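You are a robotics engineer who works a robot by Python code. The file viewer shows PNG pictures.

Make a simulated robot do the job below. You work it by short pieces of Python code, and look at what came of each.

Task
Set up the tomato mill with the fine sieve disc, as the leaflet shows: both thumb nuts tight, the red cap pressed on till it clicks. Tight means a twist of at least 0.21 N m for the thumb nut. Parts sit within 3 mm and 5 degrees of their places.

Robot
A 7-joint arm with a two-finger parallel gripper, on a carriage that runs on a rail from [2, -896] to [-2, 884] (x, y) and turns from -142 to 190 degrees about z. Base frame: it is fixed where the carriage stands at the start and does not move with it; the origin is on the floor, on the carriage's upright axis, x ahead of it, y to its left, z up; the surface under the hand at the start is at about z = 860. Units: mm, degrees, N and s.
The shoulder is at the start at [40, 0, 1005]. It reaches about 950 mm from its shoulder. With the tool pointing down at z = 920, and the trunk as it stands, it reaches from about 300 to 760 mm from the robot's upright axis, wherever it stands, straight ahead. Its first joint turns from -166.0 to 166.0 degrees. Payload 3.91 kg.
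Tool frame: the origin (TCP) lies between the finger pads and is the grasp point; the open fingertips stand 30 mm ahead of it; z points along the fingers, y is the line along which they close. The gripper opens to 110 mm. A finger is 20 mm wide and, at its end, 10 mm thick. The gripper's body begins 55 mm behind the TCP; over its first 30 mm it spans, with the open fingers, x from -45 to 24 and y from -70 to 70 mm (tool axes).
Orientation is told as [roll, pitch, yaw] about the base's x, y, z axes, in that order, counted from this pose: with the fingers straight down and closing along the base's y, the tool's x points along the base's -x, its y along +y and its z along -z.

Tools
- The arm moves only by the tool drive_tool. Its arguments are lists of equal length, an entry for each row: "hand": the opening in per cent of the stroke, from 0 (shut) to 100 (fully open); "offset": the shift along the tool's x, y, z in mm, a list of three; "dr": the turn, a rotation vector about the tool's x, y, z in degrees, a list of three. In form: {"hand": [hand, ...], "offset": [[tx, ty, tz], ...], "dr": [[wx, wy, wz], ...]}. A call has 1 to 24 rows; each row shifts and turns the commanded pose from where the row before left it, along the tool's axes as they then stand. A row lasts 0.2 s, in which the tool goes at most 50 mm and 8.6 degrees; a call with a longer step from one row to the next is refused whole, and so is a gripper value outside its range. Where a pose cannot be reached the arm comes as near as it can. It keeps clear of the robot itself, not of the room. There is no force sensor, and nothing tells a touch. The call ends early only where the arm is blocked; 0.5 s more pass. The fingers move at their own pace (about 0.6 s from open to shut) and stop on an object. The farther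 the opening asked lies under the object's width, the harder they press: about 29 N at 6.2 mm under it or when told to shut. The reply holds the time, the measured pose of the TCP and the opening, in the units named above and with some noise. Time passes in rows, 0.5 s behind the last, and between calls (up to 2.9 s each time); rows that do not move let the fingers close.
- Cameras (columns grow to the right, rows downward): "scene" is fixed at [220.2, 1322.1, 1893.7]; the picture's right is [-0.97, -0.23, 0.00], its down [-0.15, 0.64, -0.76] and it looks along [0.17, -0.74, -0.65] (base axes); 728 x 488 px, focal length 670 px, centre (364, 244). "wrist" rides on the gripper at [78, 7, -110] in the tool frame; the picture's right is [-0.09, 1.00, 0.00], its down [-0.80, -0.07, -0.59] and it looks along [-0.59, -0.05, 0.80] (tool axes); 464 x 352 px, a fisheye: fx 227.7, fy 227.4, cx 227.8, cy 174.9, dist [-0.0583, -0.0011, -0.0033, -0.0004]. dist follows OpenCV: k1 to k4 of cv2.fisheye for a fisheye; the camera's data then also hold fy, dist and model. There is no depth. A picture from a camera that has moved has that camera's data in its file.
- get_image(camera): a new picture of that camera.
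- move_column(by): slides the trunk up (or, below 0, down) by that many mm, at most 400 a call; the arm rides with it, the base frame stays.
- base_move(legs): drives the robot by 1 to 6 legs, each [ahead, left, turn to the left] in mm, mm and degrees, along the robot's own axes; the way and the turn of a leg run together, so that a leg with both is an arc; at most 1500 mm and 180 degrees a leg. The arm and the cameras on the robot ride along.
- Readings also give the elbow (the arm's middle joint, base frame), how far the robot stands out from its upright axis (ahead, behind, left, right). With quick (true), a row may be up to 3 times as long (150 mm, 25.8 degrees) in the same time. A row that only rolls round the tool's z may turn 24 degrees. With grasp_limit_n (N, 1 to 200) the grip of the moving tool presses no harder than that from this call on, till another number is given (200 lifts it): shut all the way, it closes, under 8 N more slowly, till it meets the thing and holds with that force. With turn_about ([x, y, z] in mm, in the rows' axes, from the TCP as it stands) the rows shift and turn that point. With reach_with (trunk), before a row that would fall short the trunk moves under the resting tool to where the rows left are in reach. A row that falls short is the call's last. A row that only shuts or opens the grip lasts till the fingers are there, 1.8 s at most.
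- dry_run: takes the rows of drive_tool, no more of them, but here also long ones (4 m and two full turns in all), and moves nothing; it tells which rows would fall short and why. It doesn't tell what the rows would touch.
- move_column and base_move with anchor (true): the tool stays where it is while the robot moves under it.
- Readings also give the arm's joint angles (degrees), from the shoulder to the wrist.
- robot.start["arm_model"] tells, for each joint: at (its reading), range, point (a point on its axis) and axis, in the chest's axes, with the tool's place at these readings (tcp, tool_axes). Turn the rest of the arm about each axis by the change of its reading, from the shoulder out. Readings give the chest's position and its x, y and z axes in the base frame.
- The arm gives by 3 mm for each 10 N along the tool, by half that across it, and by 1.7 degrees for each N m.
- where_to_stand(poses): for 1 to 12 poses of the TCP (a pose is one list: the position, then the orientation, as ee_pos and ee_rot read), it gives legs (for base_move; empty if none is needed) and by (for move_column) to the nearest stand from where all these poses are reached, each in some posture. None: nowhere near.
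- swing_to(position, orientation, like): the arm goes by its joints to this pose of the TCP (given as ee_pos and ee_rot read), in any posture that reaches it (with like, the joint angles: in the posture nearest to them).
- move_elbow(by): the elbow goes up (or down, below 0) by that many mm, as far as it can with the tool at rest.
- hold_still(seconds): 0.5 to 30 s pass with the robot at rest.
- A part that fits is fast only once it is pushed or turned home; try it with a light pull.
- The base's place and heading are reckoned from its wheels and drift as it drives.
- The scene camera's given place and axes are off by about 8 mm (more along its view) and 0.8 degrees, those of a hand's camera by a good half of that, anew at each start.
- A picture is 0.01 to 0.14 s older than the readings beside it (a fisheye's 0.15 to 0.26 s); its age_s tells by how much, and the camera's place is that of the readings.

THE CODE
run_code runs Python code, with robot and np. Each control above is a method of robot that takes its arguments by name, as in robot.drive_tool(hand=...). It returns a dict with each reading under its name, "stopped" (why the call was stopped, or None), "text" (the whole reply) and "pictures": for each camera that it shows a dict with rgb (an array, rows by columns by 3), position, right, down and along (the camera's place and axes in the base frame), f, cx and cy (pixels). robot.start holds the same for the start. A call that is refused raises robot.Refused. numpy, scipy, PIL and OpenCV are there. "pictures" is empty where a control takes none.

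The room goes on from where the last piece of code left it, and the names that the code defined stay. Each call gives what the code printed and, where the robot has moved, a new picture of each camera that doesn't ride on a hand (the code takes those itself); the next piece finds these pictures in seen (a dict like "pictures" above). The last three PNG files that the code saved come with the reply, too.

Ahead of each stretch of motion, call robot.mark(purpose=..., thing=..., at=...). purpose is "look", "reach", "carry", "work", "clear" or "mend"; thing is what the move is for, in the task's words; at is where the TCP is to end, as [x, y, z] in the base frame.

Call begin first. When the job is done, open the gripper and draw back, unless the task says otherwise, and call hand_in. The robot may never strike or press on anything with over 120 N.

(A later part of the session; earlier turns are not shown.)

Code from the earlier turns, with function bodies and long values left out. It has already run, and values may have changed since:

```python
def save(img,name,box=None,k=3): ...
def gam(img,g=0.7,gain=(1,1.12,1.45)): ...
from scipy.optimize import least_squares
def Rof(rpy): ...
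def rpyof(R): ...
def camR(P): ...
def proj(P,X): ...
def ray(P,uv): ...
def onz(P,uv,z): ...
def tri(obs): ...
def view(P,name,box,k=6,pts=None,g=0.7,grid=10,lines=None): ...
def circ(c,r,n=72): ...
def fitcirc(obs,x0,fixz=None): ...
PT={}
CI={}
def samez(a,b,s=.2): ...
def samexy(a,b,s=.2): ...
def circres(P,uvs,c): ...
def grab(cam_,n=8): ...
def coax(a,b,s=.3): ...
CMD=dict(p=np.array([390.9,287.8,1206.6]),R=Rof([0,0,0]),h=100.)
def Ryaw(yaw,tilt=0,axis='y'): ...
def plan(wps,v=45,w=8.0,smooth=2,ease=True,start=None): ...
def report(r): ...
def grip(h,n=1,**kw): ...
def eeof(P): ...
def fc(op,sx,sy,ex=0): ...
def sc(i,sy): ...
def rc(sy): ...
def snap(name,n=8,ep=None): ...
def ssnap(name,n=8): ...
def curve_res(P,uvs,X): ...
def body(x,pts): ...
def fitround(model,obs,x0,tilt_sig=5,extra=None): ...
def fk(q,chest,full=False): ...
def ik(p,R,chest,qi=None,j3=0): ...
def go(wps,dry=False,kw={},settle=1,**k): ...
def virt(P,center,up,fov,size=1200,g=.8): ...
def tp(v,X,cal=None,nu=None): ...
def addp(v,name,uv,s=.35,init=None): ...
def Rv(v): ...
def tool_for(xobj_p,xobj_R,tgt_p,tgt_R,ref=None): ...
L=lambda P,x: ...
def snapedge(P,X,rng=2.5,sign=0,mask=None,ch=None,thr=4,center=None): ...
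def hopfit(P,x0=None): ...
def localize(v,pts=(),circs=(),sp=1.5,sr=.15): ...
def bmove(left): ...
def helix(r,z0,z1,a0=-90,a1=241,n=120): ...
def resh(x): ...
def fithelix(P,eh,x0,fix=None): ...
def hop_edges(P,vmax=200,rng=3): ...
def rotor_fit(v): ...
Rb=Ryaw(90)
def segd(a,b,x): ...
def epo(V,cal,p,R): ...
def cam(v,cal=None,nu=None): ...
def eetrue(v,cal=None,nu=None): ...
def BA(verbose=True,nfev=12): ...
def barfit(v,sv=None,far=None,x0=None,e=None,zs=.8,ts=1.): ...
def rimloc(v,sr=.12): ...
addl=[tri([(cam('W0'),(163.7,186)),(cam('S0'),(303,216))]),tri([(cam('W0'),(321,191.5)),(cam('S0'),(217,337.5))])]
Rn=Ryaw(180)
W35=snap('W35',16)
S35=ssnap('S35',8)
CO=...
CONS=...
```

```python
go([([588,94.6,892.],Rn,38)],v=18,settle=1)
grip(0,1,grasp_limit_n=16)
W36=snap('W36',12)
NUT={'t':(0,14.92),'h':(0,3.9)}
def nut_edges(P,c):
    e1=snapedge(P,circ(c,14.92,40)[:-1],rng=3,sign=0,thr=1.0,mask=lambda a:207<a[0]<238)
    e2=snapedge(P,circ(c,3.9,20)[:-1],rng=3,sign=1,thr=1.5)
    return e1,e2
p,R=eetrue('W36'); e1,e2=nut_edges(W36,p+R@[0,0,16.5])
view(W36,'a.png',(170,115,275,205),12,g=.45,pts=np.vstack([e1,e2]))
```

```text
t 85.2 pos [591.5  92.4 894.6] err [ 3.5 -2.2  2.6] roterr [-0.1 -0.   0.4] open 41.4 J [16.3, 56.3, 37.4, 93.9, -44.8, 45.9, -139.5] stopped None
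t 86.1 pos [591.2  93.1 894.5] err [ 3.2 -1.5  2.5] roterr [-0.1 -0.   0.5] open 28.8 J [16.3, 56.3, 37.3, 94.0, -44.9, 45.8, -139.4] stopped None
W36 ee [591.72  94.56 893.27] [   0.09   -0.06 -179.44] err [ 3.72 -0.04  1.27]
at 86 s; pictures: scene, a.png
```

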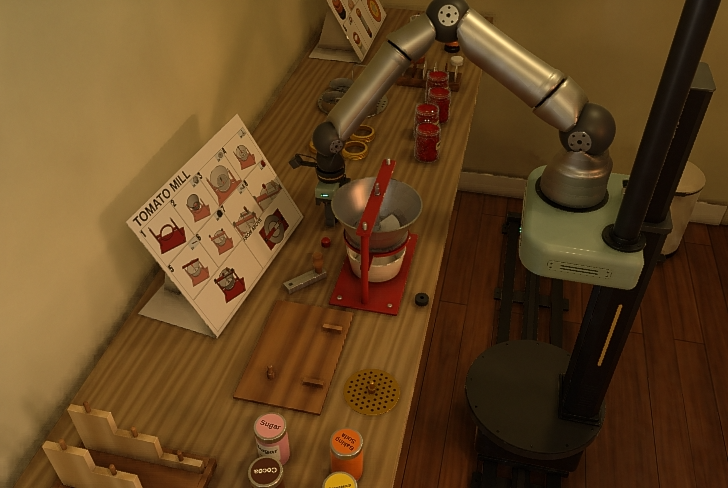

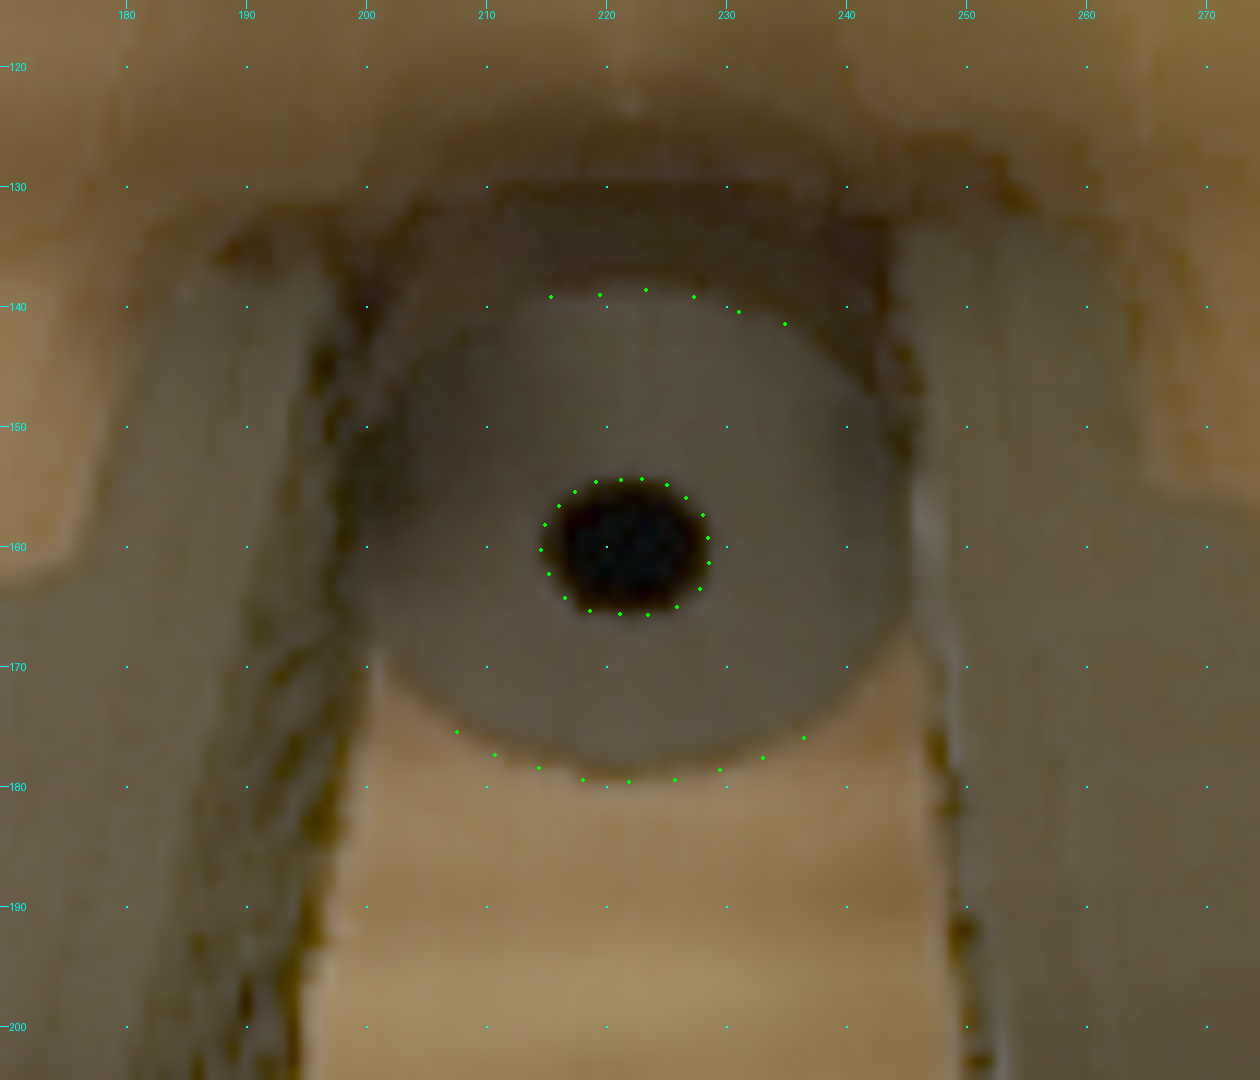

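```python
def intool(v,uv,z):
    P=cam(v); p,R=eetrue(v); d=R.T@ray(P,uv)[0]; o=R.T@(P['position']-p); return o+d*(z-o[2])/d[2]
def fitcirc_tool(v,uvs,z,r0):
    X=np.array([intool(v,u,z) for u in uvs]); r=least_squares(lambda x:np.hypot(X[:,0]-x[0],X[:,1]-x[1])-x[2],[0,0,r0]); return r.x
for z in(16.5,17.3,18): print(z,fitcirc_tool('W36',e2,z,4),fitcirc_tool('W36',e1,z,15))
nt=np.r_[fitcirc_tool('W36',e2,17.3,4)[:2],17.3]; print(nt)
SR=PT['studRtip'][:2].copy()
robot.mark(purpose='carry',thing='thumb nut',at=[451,121,1110])
p0=CMD['p'].copy(); tgt=np.r_[SR-(Rn@nt)[:2]+[-1.2,1.5],1086+17+17.3+14]
go([(p0+[0,0,120],Rn,0),([570,95,1165],Rn,0),(tgt+[8,-2,25],Rn,0),(tgt,Rn,0)],v=38,settle=2)
W37=snap('W37',16); S37=ssnap('S37',8)
view(W37,'a.png',(0,0,464,240),3,grid=20,pts=proj(W37,[PT[k] for k in PT if not k.startswith('t_')]),lines=[proj(W37,circ(CI['h2in'],CI['h2in'][3]))])
view(W37,'b.png',(170,105,275,205),10,g=.5,pts=e2)
view(S37,'c.png',(360,120,415,180),14)
```

```text
16.5 [-0.71 -0.03  4.27] [-0.8   0.12 14.88]
17.3 [-1.21 -0.11  4.3 ] [-1.31  0.04 14.98]
18 [-1.65 -0.18  4.33] [-1.75 -0.02 15.07]
[-1.21 -0.11 17.3 ]
t 89.0 pos [ 450.   119.3 1136.6] err [ 0.54 -3.09  2.3 ] roterr [-0.1 -0.   0.4] open 28.8 J [35.2, 18.8, 60.2, 113.3, -19.2, 58.7, -147.0] stopped None
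W37 ee [ 452.21  119.85 1136.58] [   0.09   -0.07 -179.43] err [ 2.75 -2.54  2.28]
at 89 s; pictures: scene, a.png, b.png, c.png
```

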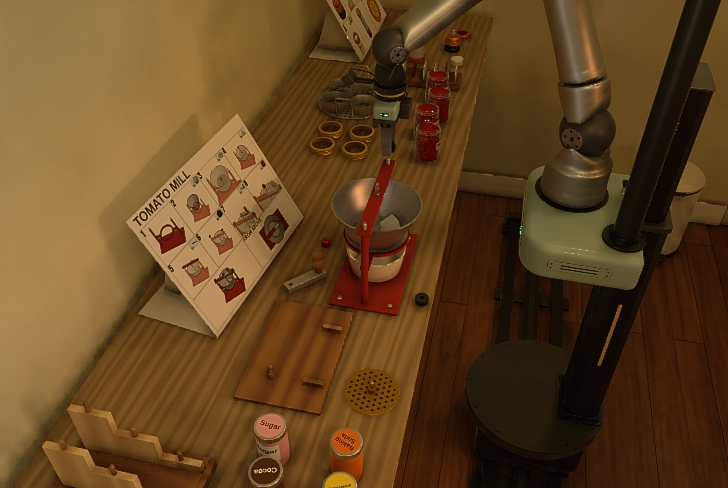

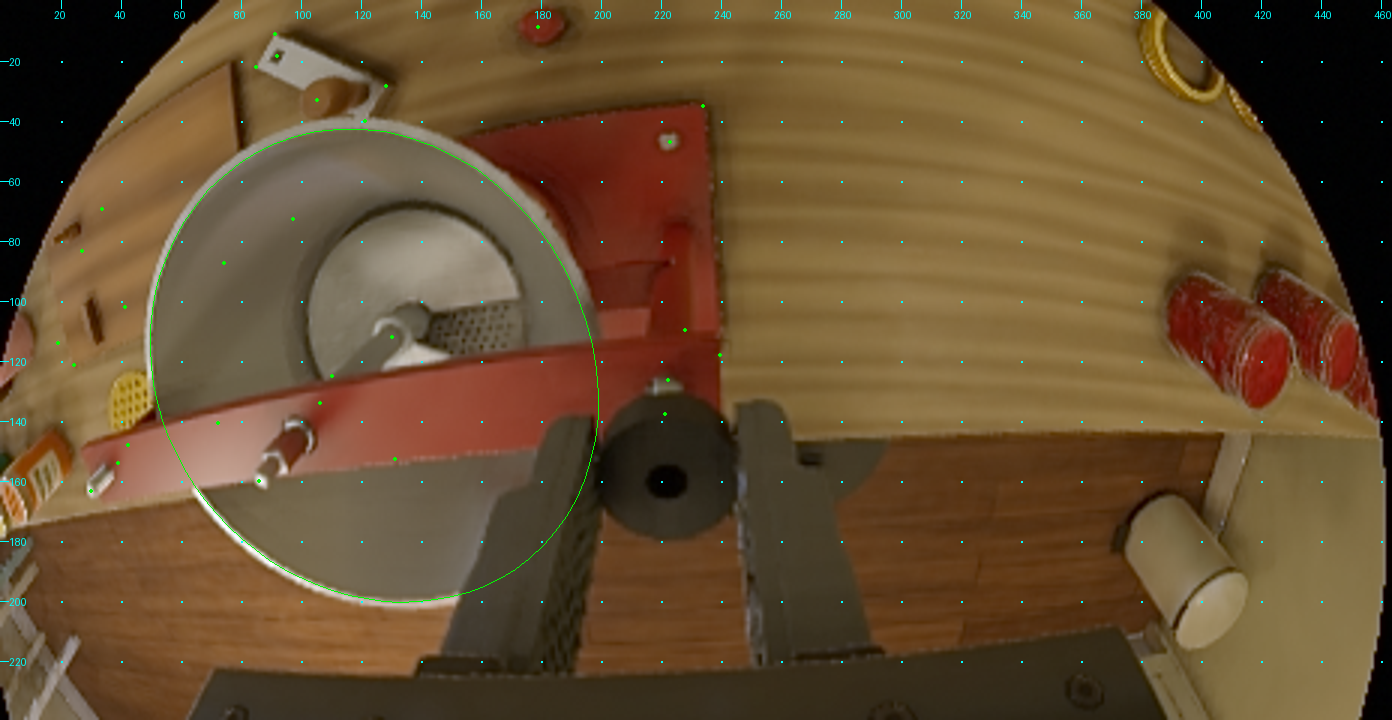

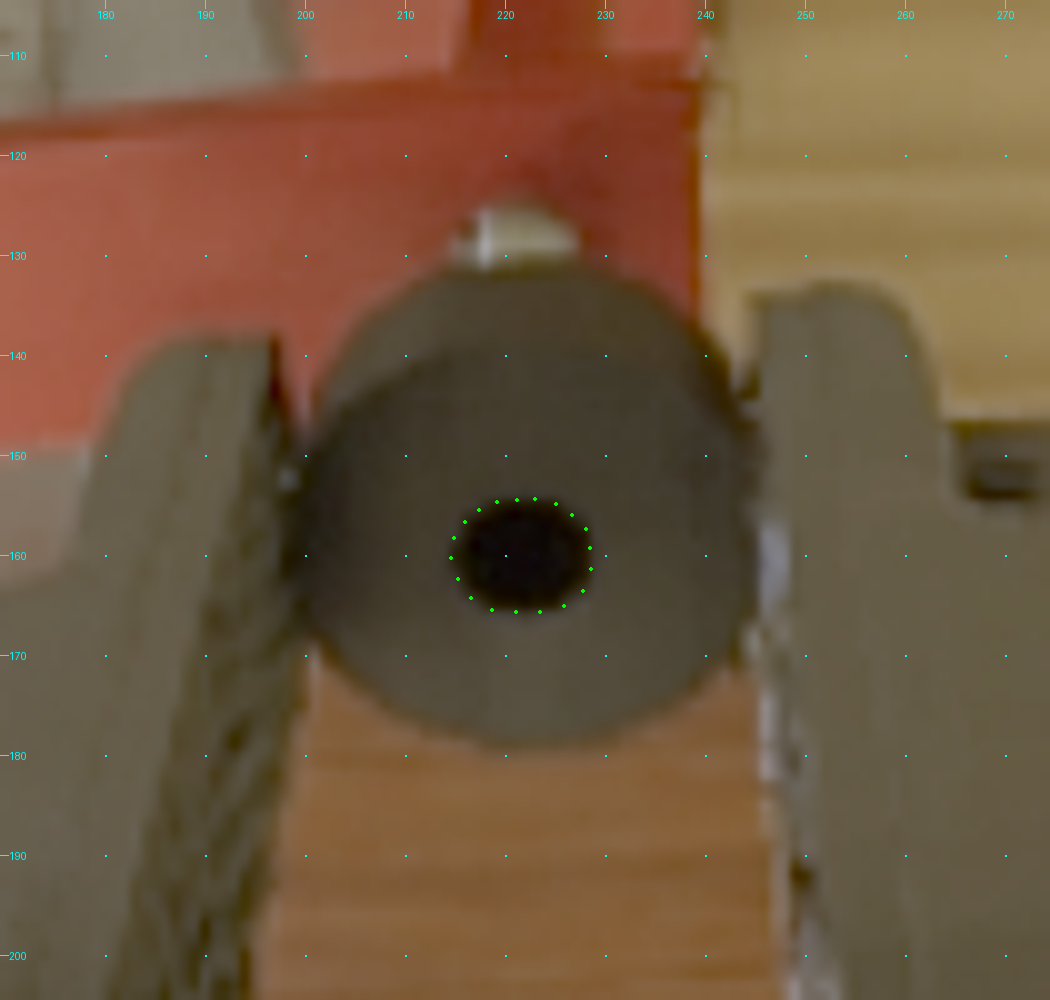

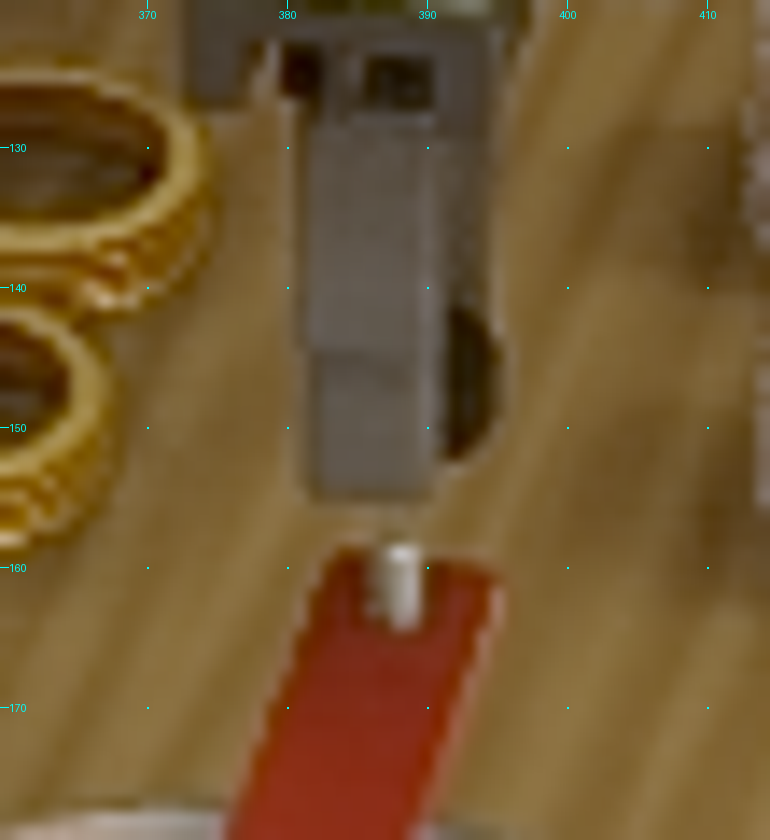

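```python
def rimloc2(v,mask=None,pts=(),sr=.12,show=None):
    P=cam(v); e=snapedge(P,circ(CI['h2in'],CI['h2in'][3],90),sign=1,mask=lambda a:a[1]<212 and (mask is None or mask(a)),thr=2.5,rng=4)
    P=localize(v,pts=pts,circs=[('h2in',e,.4)],sp=2,sr=sr)
    rr=circres(P,e,CI['h2in']); e=e[np.abs(rr)<1]; P=localize(v,pts=pts,circs=[('h2in',e,.4)],sp=2,sr=sr)
    return P,e
W37,e=rimloc2('W37',mask=lambda a:not(a[0]>150 and a[1]>108) and not(a[0]<70 and 135<a[1]<165),pts=[('screw4',(222.3,46.6),.6)])
print('nut',tp('W37',[nt,nt+[0,0,17]]),'stud',PT['studRtip'])
bz=1073.1
view(W37,'a.png',(15,100,255,210),6,g=.6,pts=np.vstack([e,proj(W37,[PT['rtip2'],PT['studLtip']])]),lines=[proj(W37,circ([*SR,bz],4)),proj(W37,circ([*PT['studLtip'][:2],bz],4))])
view(W37,'b.png',(208,115,236,140),30,g=.6,lines=[proj(W37,circ([*SR,bz],4))])
```

```text
W37 nu [-0.01 -0.09  0.66 -0.04  0.03 -0.02] +- [0.33 0.22 0.39] rms 0.72 ee [ 451.56  119.47 1137.17] ee-cmd [ 2.1  -2.92  2.87]
W37 nu [-0.02 -0.1   0.65 -0.03  0.02 -0.02] +- [0.33 0.22 0.38] rms 0.35 ee [ 451.56  119.46 1137.16] ee-cmd [ 2.09 -2.94  2.86]
nut [[ 450.32  119.52 1119.86]
 [ 450.29  119.48 1102.86]] stud [ 449.45  121.   1086.05]
at 89 s; pictures: a.png, b.png
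```

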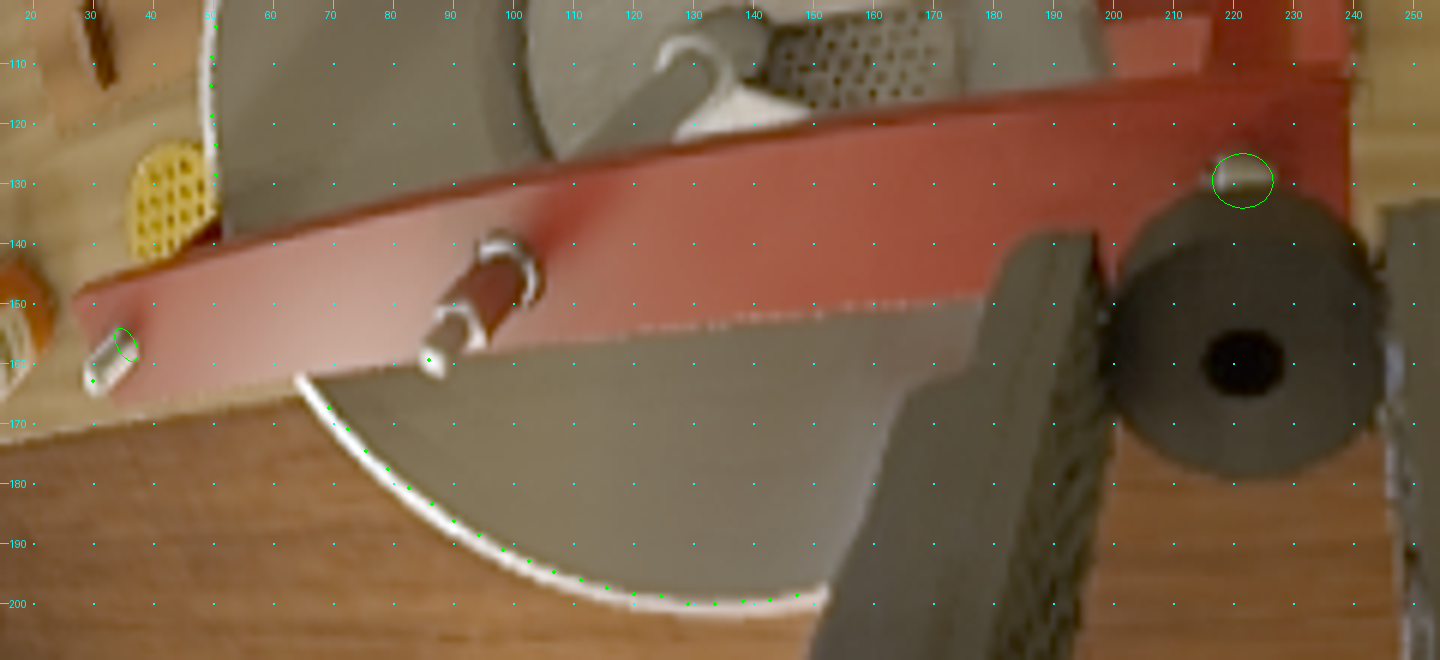

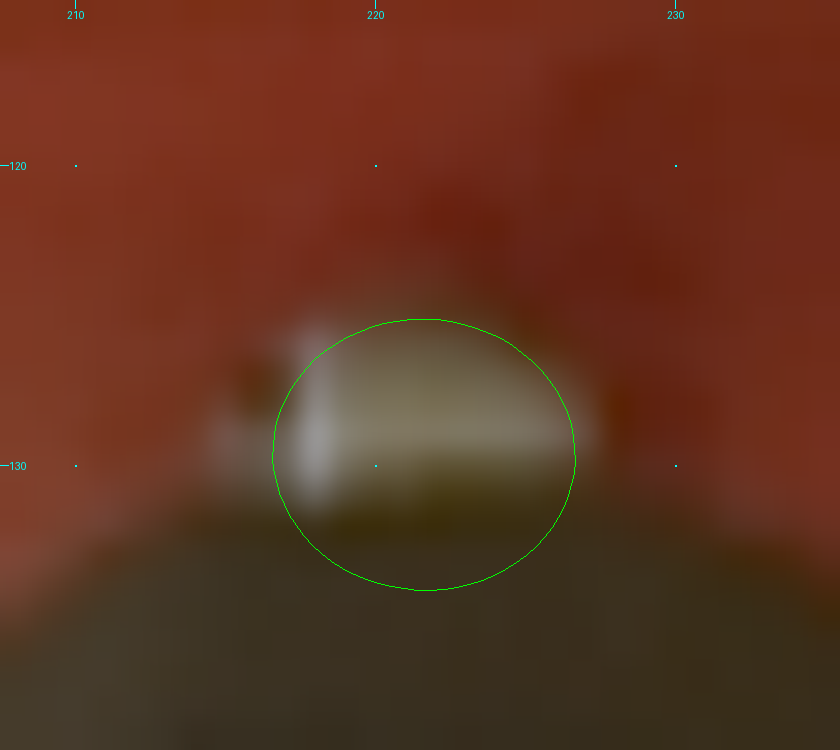

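```python
SR=np.array([449.6,120.85])
nb=tp('W37',nt+[0,0,17])[0]; d=np.r_[SR-nb[:2],0]
go([(CMD['p']+d+[0,0,-6],Rn,0),(CMD['p']+d+[0,0,-14.3],Rn,0)],v=5,settle=2)
W38=snap('W38',12)
mR=lambda a:not(a[0]>150 and a[1]>108) and not(a[0]<70 and 135<a[1]<175)
W38,e=rimloc2('W38',mask=mR)
nb=tp('W38',nt+[0,0,17])[0]; print('nut bottom',nb,'off',SR-nb[:2])
view(W38,'a.png',(15,20,275,220),5,g=.6,pts=np.vstack([e,e2,proj(W38,[PT['rtip2'],PT['studLtip']])]))
```

```text
t 90.3 pos [ 450.6  121.1 1121.5] err [ 1.83 -2.66  1.5 ] roterr [-0.1 -0.   0.5] open 28.8 J [33.7, 20.2, 59.1, 114.4, -20.9, 56.8, -145.3] stopped None
W38 ee [ 452.17  122.08 1120.7 ] [   0.1    -0.08 -179.39] err [ 3.4  -1.68  0.7 ]
W38 nu [-0.51 -0.38  1.4   0.04 -0.    0.  ] +- [0.31 0.21 0.39] rms 0.28 ee [ 451.02  121.41 1122.04] ee-cmd [ 2.25 -2.35  2.04]
W38 nu [-0.51 -0.38  1.4   0.04 -0.    0.  ] +- [0.31 0.21 0.39] rms 0.28 ee [ 451.02  121.41 1122.04] ee-cmd [ 2.25 -2.35  2.04]
nut bottom [ 449.76  121.46 1087.74] off [-0.16 -0.61]
at 90 s; pictures: scene, a.png
```

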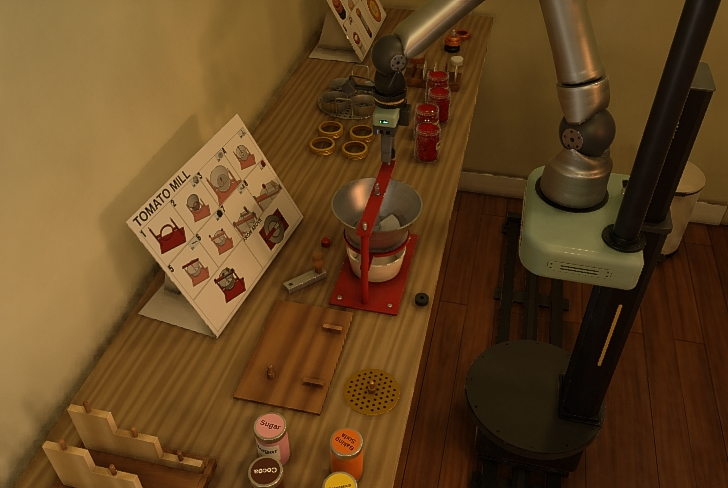

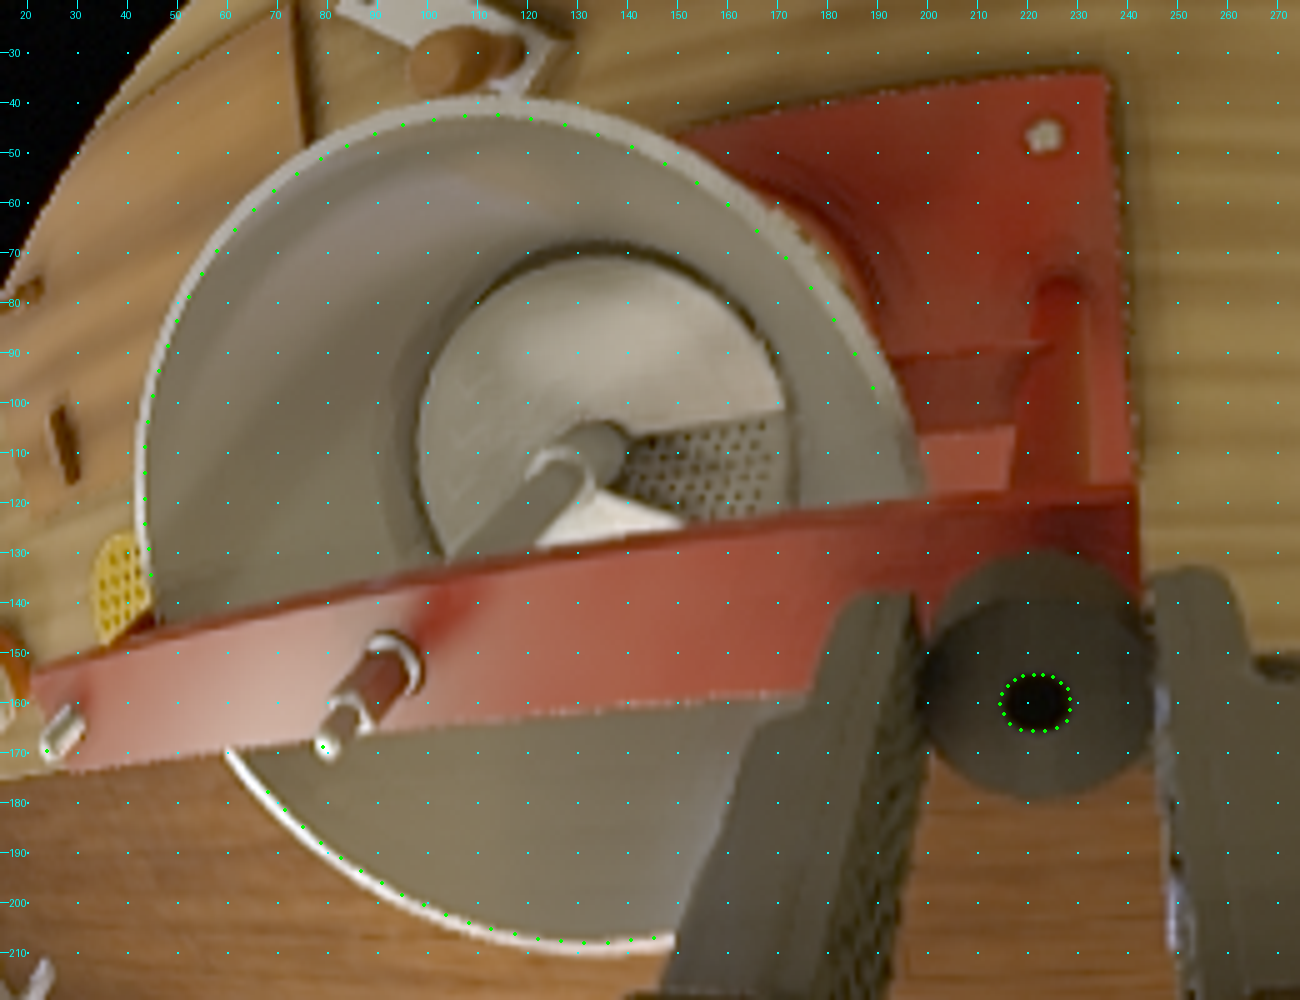

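```python
go([(CMD['p']+[-.1,-.45,-6],Rn,0)],v=2.5,settle=2)
def nutstate(name,mask=None,show=True):
    P=snap(name,10); P,e=rimloc2(name,mask=mask)
    p,R=eetrue(name); e1,e2_=nut_edges(P,p+R@nt); c=fitcirc_tool(name,e2_,nt[2],4)
    nb=tp(name,nt+[0,0,17])[0]; print('hole in tool',c,'nut bottom',nb)
    if show: view(P,'a.png',(170,105,275,205),8,g=.5,pts=e2)
    return P
W39=nutstate('W39',mR)
```

```text
t 91.6 pos [ 451.1  120.8 1115.9] err [ 2.43 -2.51  1.9 ] roterr [-0.1 -0.   0.5] open 28.8 J [33.3, 20.7, 58.7, 114.9, -21.5, 56.1, -144.8] stopped None
W39 ee [ 451.21  122.1  1115.62] [  -0.06   -0.01 -179.4 ] err [ 2.54 -1.21  1.62]
W39 nu [ 0.54 -0.77  0.64 -0.02  0.01 -0.  ] +- [0.3  0.21 0.38] rms 0.23 ee [ 451.11  121.05 1116.19] ee-cmd [ 2.44 -2.26  2.19]
W39 nu [ 0.54 -0.77  0.64 -0.02  0.01 -0.  ] +- [0.3  0.21 0.38] rms 0.23 ee [ 451.11  121.05 1116.19] ee-cmd [ 2.44 -2.26  2.19]
hole in tool [-1.23  0.04  4.23] nut bottom [ 449.89  121.17 1081.89]
at 92 s; pictures: scene, a.png
```

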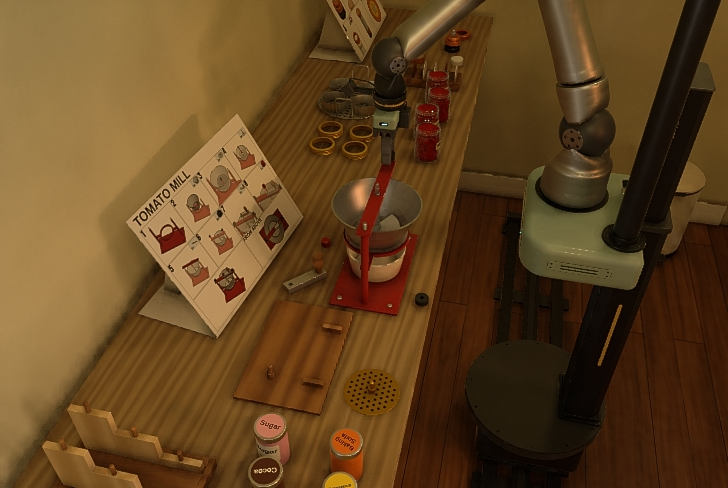

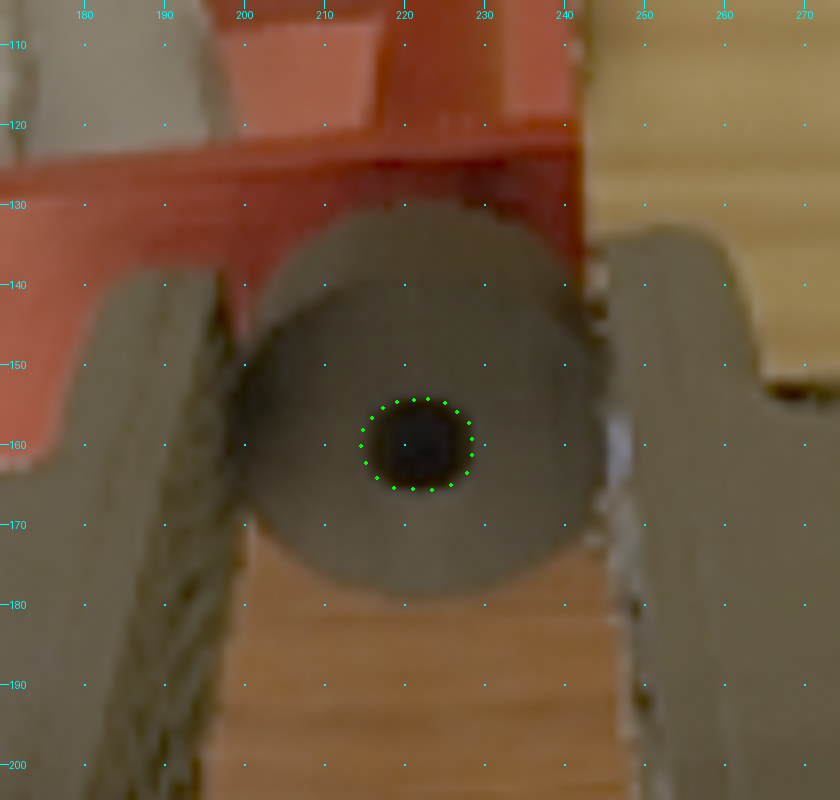

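```python
go([(CMD['p']+[-.2,-.1,-5],Rn,0)],v=2.5,settle=2)
W40=nutstate('W40',mR)
```

```text
t 92.9 pos [ 451.7  121.1 1111.7] err [ 3.23 -2.11  2.7 ] roterr [-0.2  0.1  0.4] open 28.8 J [32.8, 21.2, 58.2, 115.0, -22.0, 55.8, -144.3] stopped None
W40 ee [ 451.53  122.35 1110.8 ] [   0.21   -0.16 -179.46] err [ 3.05 -0.86  1.8 ]
W40 nu [ 0.13 -1.12  2.34  0.02 -0.01 -0.  ] +- [0.3  0.22 0.48] rms 0.3 ee [ 451.02  120.94 1113.07] ee-cmd [ 2.55 -2.27  4.07]
W40 nu [ 0.13 -1.12  2.34  0.02 -0.01 -0.  ] +- [0.3  0.22 0.48] rms 0.3 ee [ 451.02  120.94 1113.07] ee-cmd [ 2.55 -2.27  4.07]
hole in tool [-1.19  0.02  4.22] nut bottom [ 449.72  120.91 1078.77]
at 93 s; pictures: scene, a.png
```

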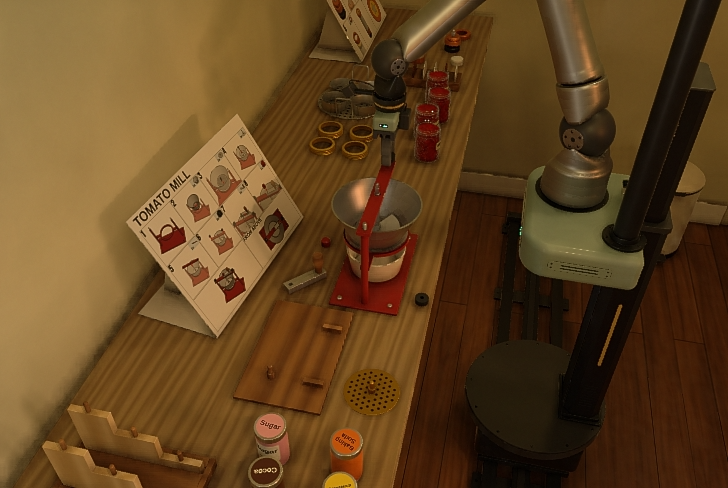

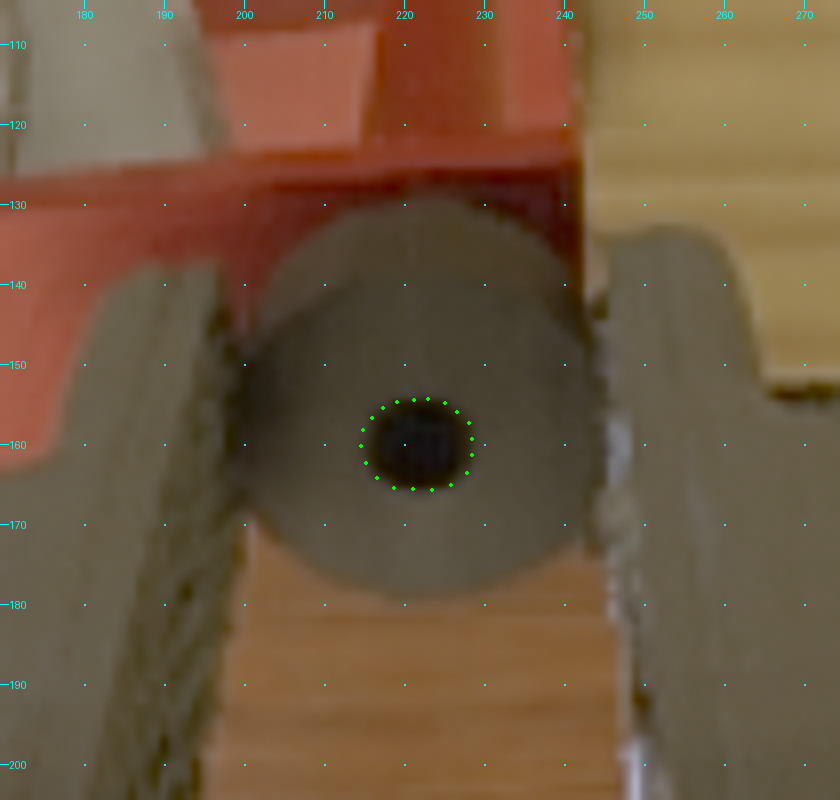

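```python
robot.mark(purpose='work',thing='thumb nut',at=[451,121,1108])
def screw(deg,dz=0,step=20,about=None,hand=0,settle=2,**kw):
    n=int(np.ceil(abs(deg)/step)); a=deg/n; about=np.array(nt if about is None else about)
    rows=dict(hand=[hand]*(n+settle),offset=[[0,0,dz/n]]*n+[[0,0,0]]*settle,dr=[[0,0,a]]*n+[[0,0,0]]*settle)
    r=robot.drive_tool(**rows,turn_about=[float(about[0]),float(about[1]),0.],**kw)
    c=CMD['p']+CMD['R']@[about[0],about[1],dz]; CMD['R']=CMD['R']@Rv([0,0,deg]); CMD['p']=c-CMD['R']@[about[0],about[1],0]; CMD['h']=hand
    report(r); 
    if r['stopped']: print(r['text'])
    return r
try: r=screw(120,0.6)
except robot.Refused as ex:
    print('refused',ex)
    try: r=screw(120,0)
    except robot.Refused as ex: print('refused',ex); r=screw(120,.6,step=8.5)
print(r['text'])
W41=snap('W41',10)
view(W41,'a.png',(0,0,464,240),3,grid=20,lines=[proj(W41,circ(CI['h2in'],CI['h2in'][3]))],pts=proj(W41,[PT[k] for k in PT if not k.startswith('t_')]))
S41=ssnap('S41'); view(S41,'c.png',(360,120,415,180),14)
```

```text
t 94.6 pos [ 449.5  119.5 1112.3] err [ 2.94 -2.83  3.9 ] roterr [-0.22  0.01  0.  ] open 28.4 J [12.5, 14.4, 32.6, 115.6, -10.0, 52.8, -34.9] stopped None
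time: 94.6
ee_pos: [449.5, 119.5, 1112.3]
ee_rot: [-0.1, 0.2, 60.0]
opening: 28.4
joint angles: [12.5, 14.4, 32.6, 115.6, -10.0, 52.8, -34.9]
elbow: [167.6, -6.1, 1505.9]
joints allow a turn about the tool's z of: [220.0, -190.0]
trunk travel left (down, up): [-590.0, 0.0]
robot x, y, heading: [-2.4, -1.7, -0.1]
stands out: [509.0, 209.0, 1090.0, 1111.0]
chest position: [0.9, 5.0, 1145.2]
chest axes: [[1.0, -0.0057, 0.0002], [0.0057, 1.0, 0.0003], [-0.0002, -0.0003, 1.0]]
W41 ee [ 451.4   119.59 1111.29] [-0.2   0.25 60.03] err [ 4.84 -2.73  2.89]
at 95 s; pictures: scene, a.png, c.png
```

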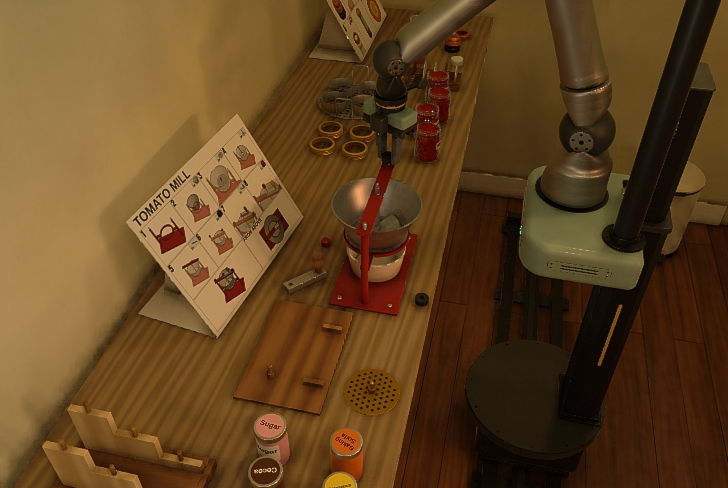

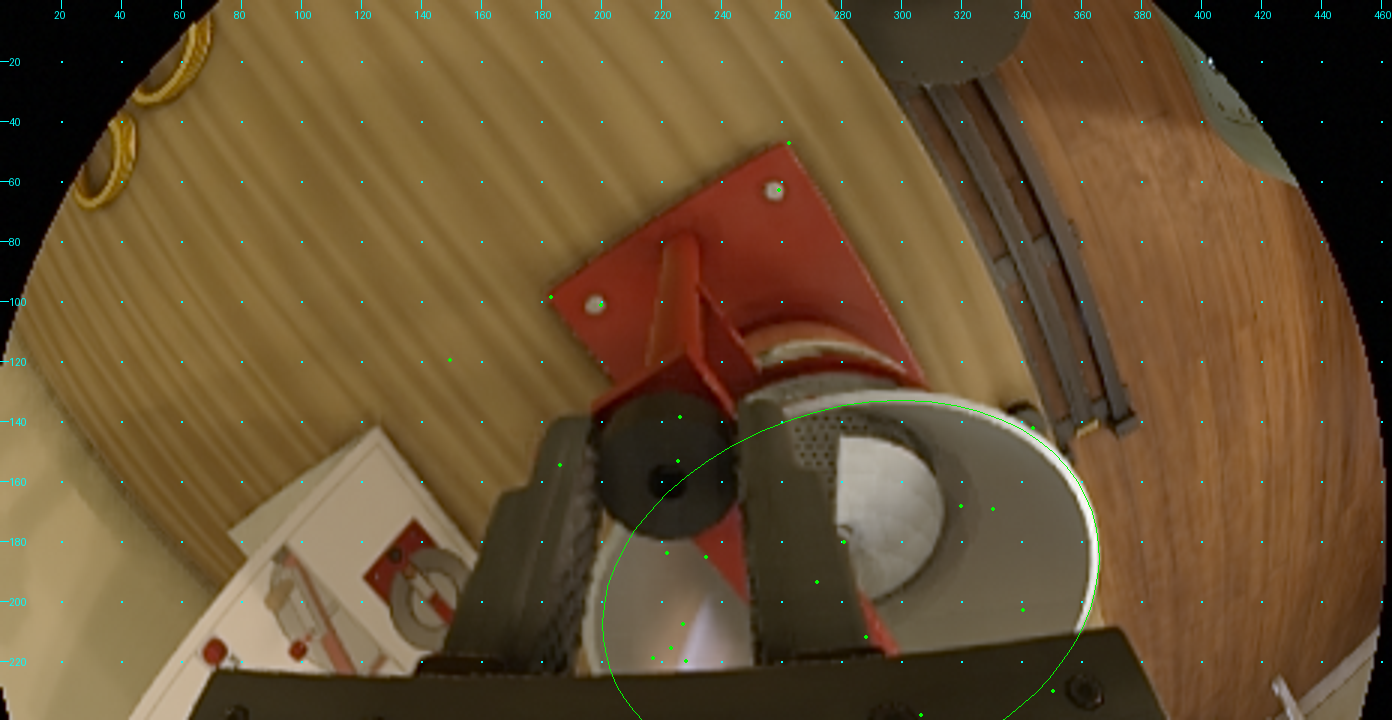

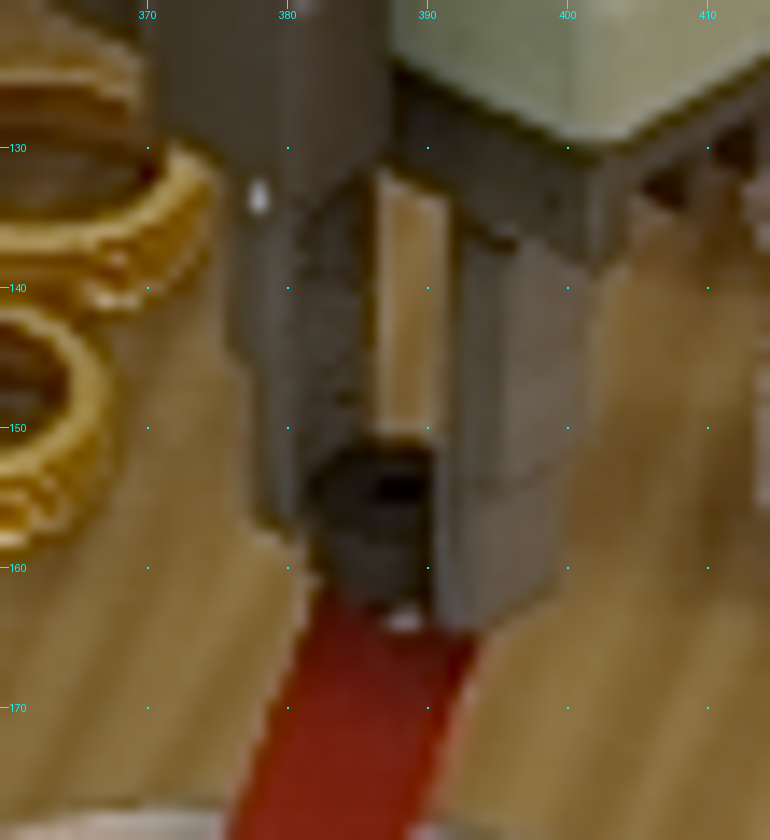

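```python
def blob(P,X,r=4,ch=(0,.5,.5)):
    u=proj(P,PT[X] if isinstance(X,str) else X)[0]; g=P['rgb']@np.array(ch)
    for it in range(3):
        x0,y0=int(round(u[0])),int(round(u[1])); w=g[y0-r:y0+r+1,x0-r:x0+r+1]; w=np.clip(w-(np.median(w)+w.max())/2*.8,0,None) if True else w
        yy,xx=np.mgrid[y0-r:y0+r+1,x0-r:x0+r+1]; u=np.array([(w*xx).sum(),(w*yy).sum()])/w.sum()
    return u
sp=[(n,blob(W41,n,6),.5) for n in('screw3','screw4')]; print(sp)
W41,e=rimloc2('W41',mask=lambda a:a[0]>268 and a[1]<205,pts=sp)
p,R=eetrue('W41'); e1,e2_=nut_edges(W41,p+R@nt); print(fitcirc_tool('W41',e2_,nt[2],4),tp('W41',nt+[0,0,17]))
view(W41,'a.png',(170,40,380,225),6,g=.5,pts=np.vstack([e,e2]+[s[1] for s in sp]))
```

```text
[('screw3', array([257.88,  63.1 ]), 0.5), ('screw4', array([198.02, 101.04]), 0.5)]
W41 nu [-2.97  0.69  0.87  0.04 -0.06  0.07] +- [0.39 0.55 0.69] rms 0.46 ee [ 447.79  119.98 1112.09] ee-cmd [ 1.23 -2.34  3.69]
W41 nu [-2.97  0.69  0.87  0.04 -0.06  0.07] +- [0.39 0.55 0.69] rms 0.46 ee [ 447.79  119.98 1112.09] ee-cmd [ 1.23 -2.34  3.69]
[-1.23  0.03  4.23] [[ 448.55  120.81 1077.79]]
at 95 s; pictures: a.png
```

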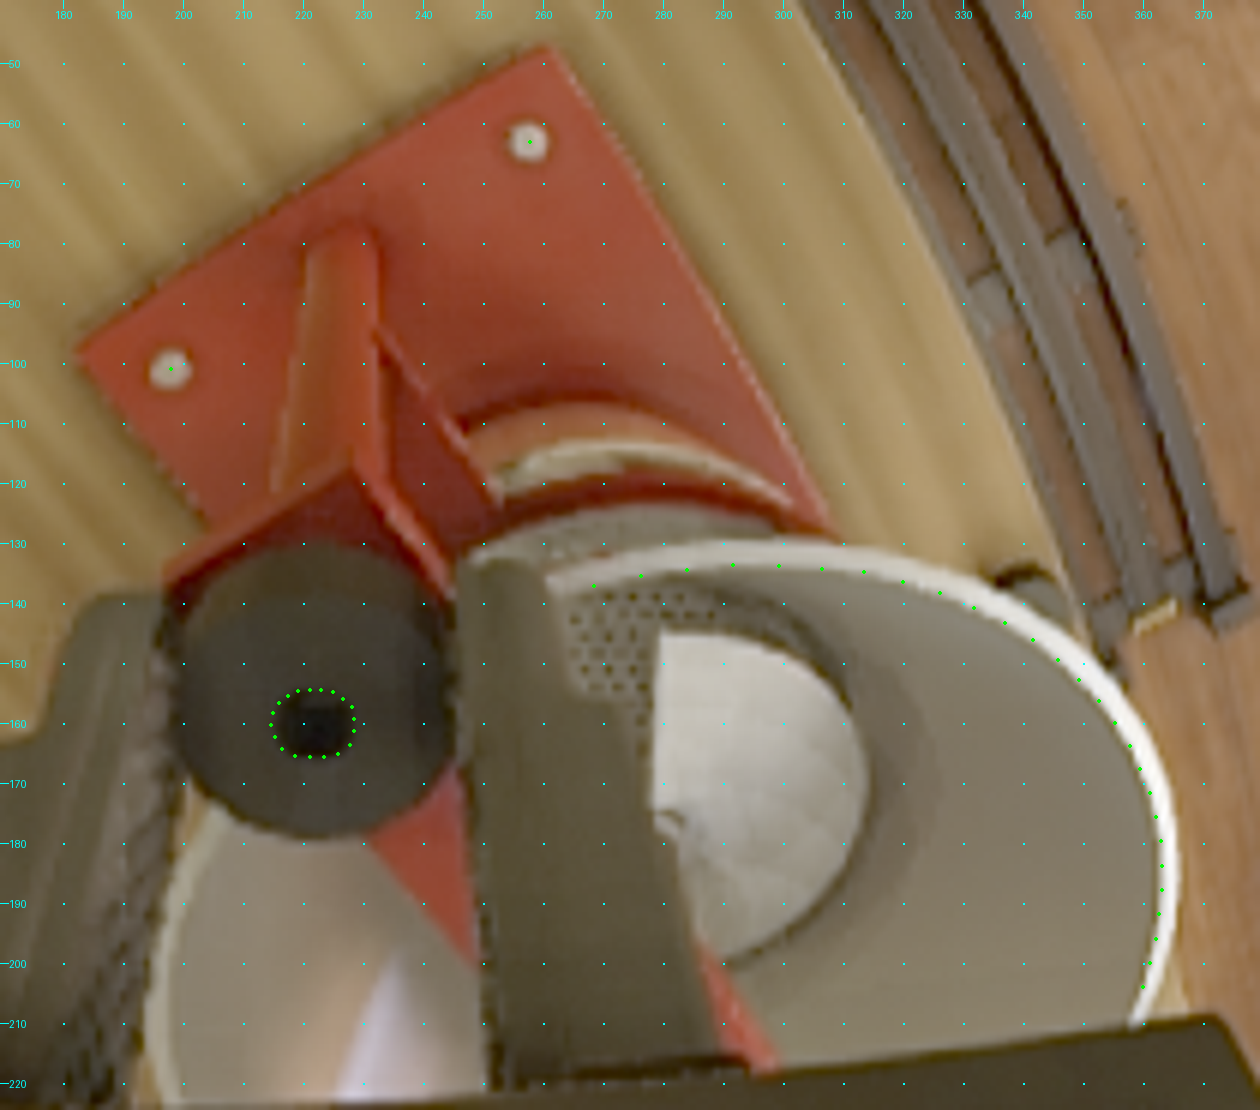

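```python
r=screw(200,1.4,step=16)
print(r['text'].split('\n')[6])
W42=snap('W42',10)
view(W42,'a.png',(0,0,464,240),3,grid=20,lines=[proj(W42,circ(CI['h2in'],CI['h2in'][3]))],pts=proj(W42,[PT[k] for k in PT if not k.startswith('t_')]))
S42=ssnap('S42'); view(S42,'c.png',(360,120,415,180),14)
```

```text
t 97.7 pos [ 451.5  122.4 1109.6] err [ 3.24 -1.62  2.6 ] roterr [-0.21  0.09  0.1 ] open 27.5 J [-12.4, 12.8, 4.4, 115.3, -1.5, 52.0, 157.2] stopped None
joints allow a turn about the tool's z of: [20.0, -360.0]
W42 ee [ 451.08  123.51 1109.3 ] [   0.05   -0.   -139.81] err [ 2.82 -0.5   2.3 ]
at 98 s; pictures: scene, a.png, c.png
```

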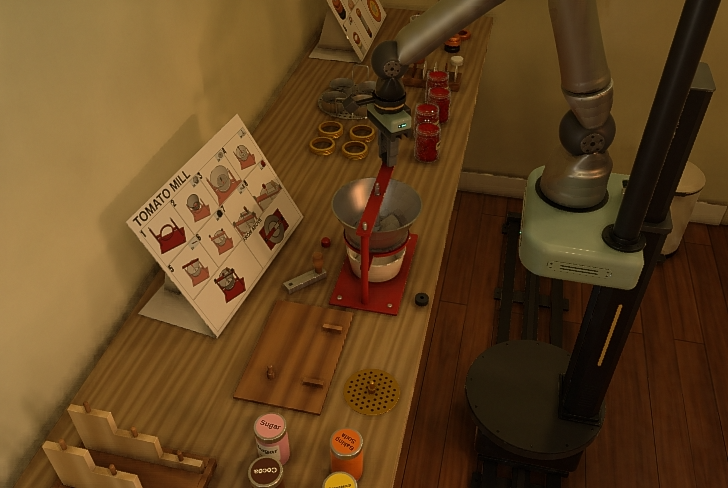

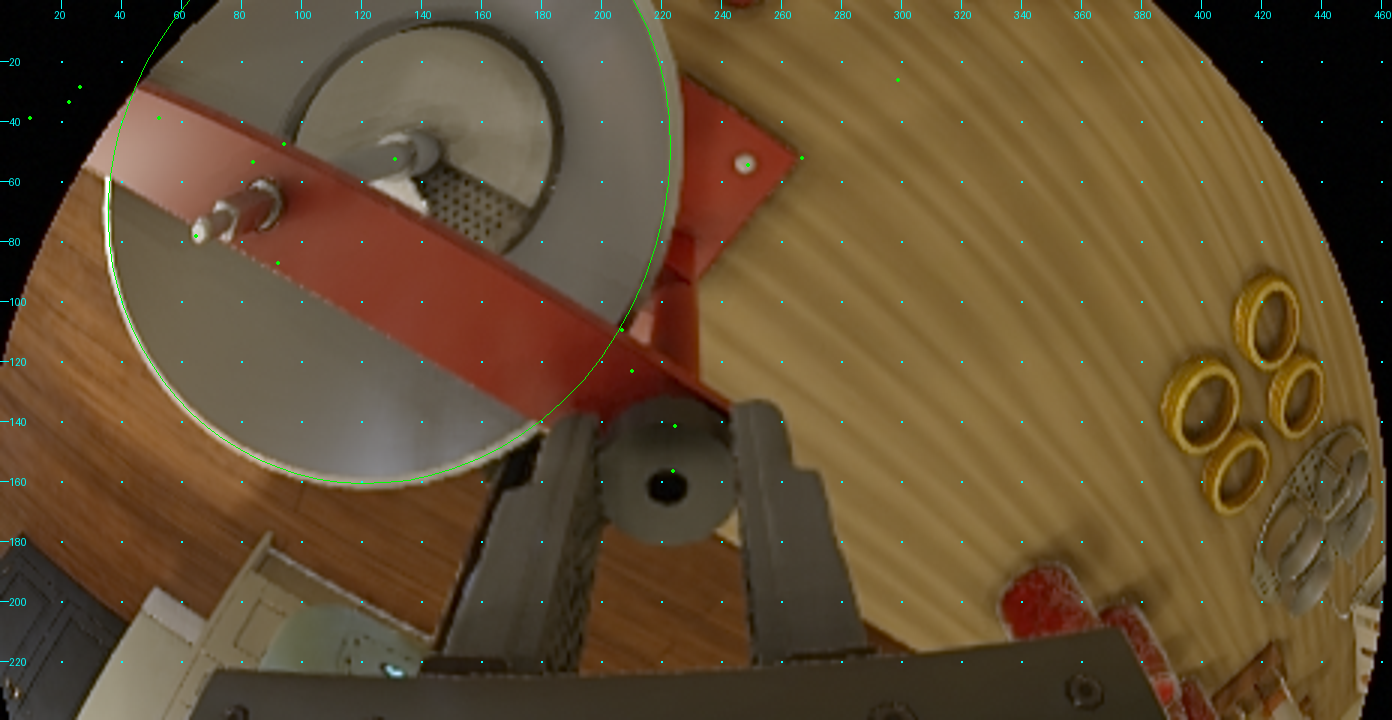

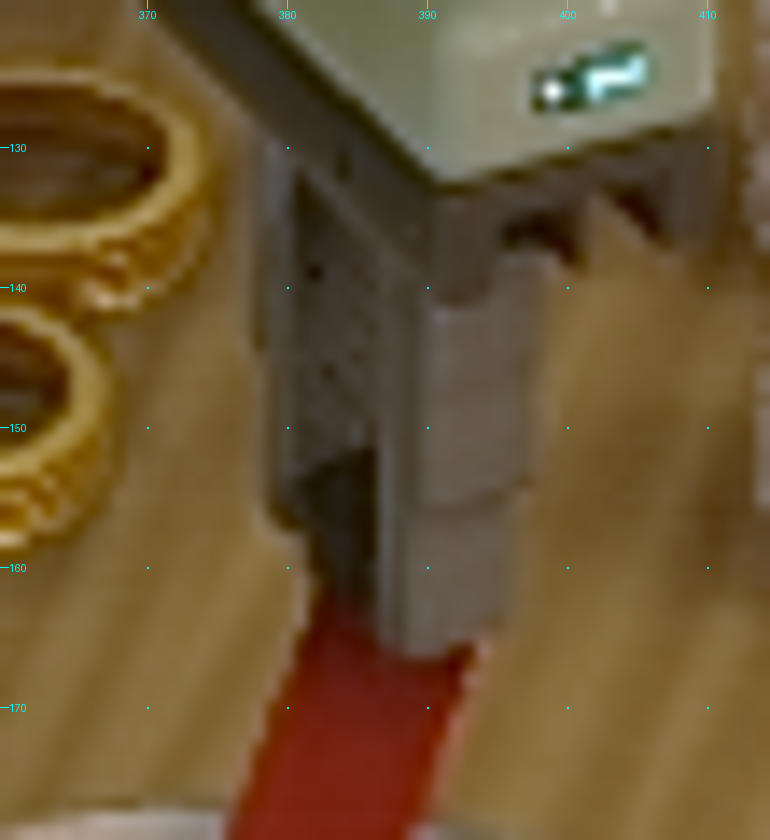

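```python
W42,e=rimloc2('W42',mask=lambda a:not(a[0]>165 and a[1]>100) and not(a[0]<50 and a[1]<62),pts=[('screw4',blob(W42,'screw4',6),.5)])
p,R=eetrue('W42'); e1,e2_=nut_edges(W42,p+R@(nt+[0,0,-2]))
def nut_height(v,e2_,e1,xy):
    P=cam(v)
    r=least_squares(lambda x:np.r_[circres(P,e2_,np.r_[xy+x[1:],x[0],4.25])/.3,circres(P,e1,np.r_[xy+x[1:],x[0],14.92])/.5,x[1:]/.25],[1093,0,0],loss='soft_l1'); return r.x
print(nut_height('W42',e2_,e1,SR)); 
for z in(14,15,16,17.3): print(z,fitcirc_tool('W42',e2_,z,4),fitcirc_tool('W42',e1,z,15))
a,b=nut_edges(cam('W40'),tp('W40',nt)[0]); print('W40',nut_height('W40',b,a,SR))
view(W42,'a.png',(170,105,275,205),10,g=.5,pts=np.vstack([e1,e2_]))
```

```text
W42 nu [-0.55 -0.85  1.59 -0.09 -0.05  0.04] +- [0.35 0.29 0.49] rms 1.06 ee [ 449.9   122.37 1110.82] ee-cmd [ 1.64 -1.65  3.82]
W42 nu [-0.57 -1.    1.47 -0.05 -0.05  0.04] +- [0.34 0.25 0.43] rms 0.45 ee [ 449.87  122.22 1110.7 ] ee-cmd [ 1.61 -1.8   3.7 ]
[1095.57   -0.54    0.45]
14 [-0.49  0.23  4.18] [-0.45 -0.04 14.77]
15 [-1.13  0.13  4.21] [-1.09 -0.14 14.9 ]
16 [-1.78  0.04  4.25] [-1.73 -0.23 15.03]
17.3 [-2.62 -0.09  4.3 ] [-2.57 -0.36 15.2 ]
W40 [1095.66    0.07    0.01]
at 98 s; pictures: a.png
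```

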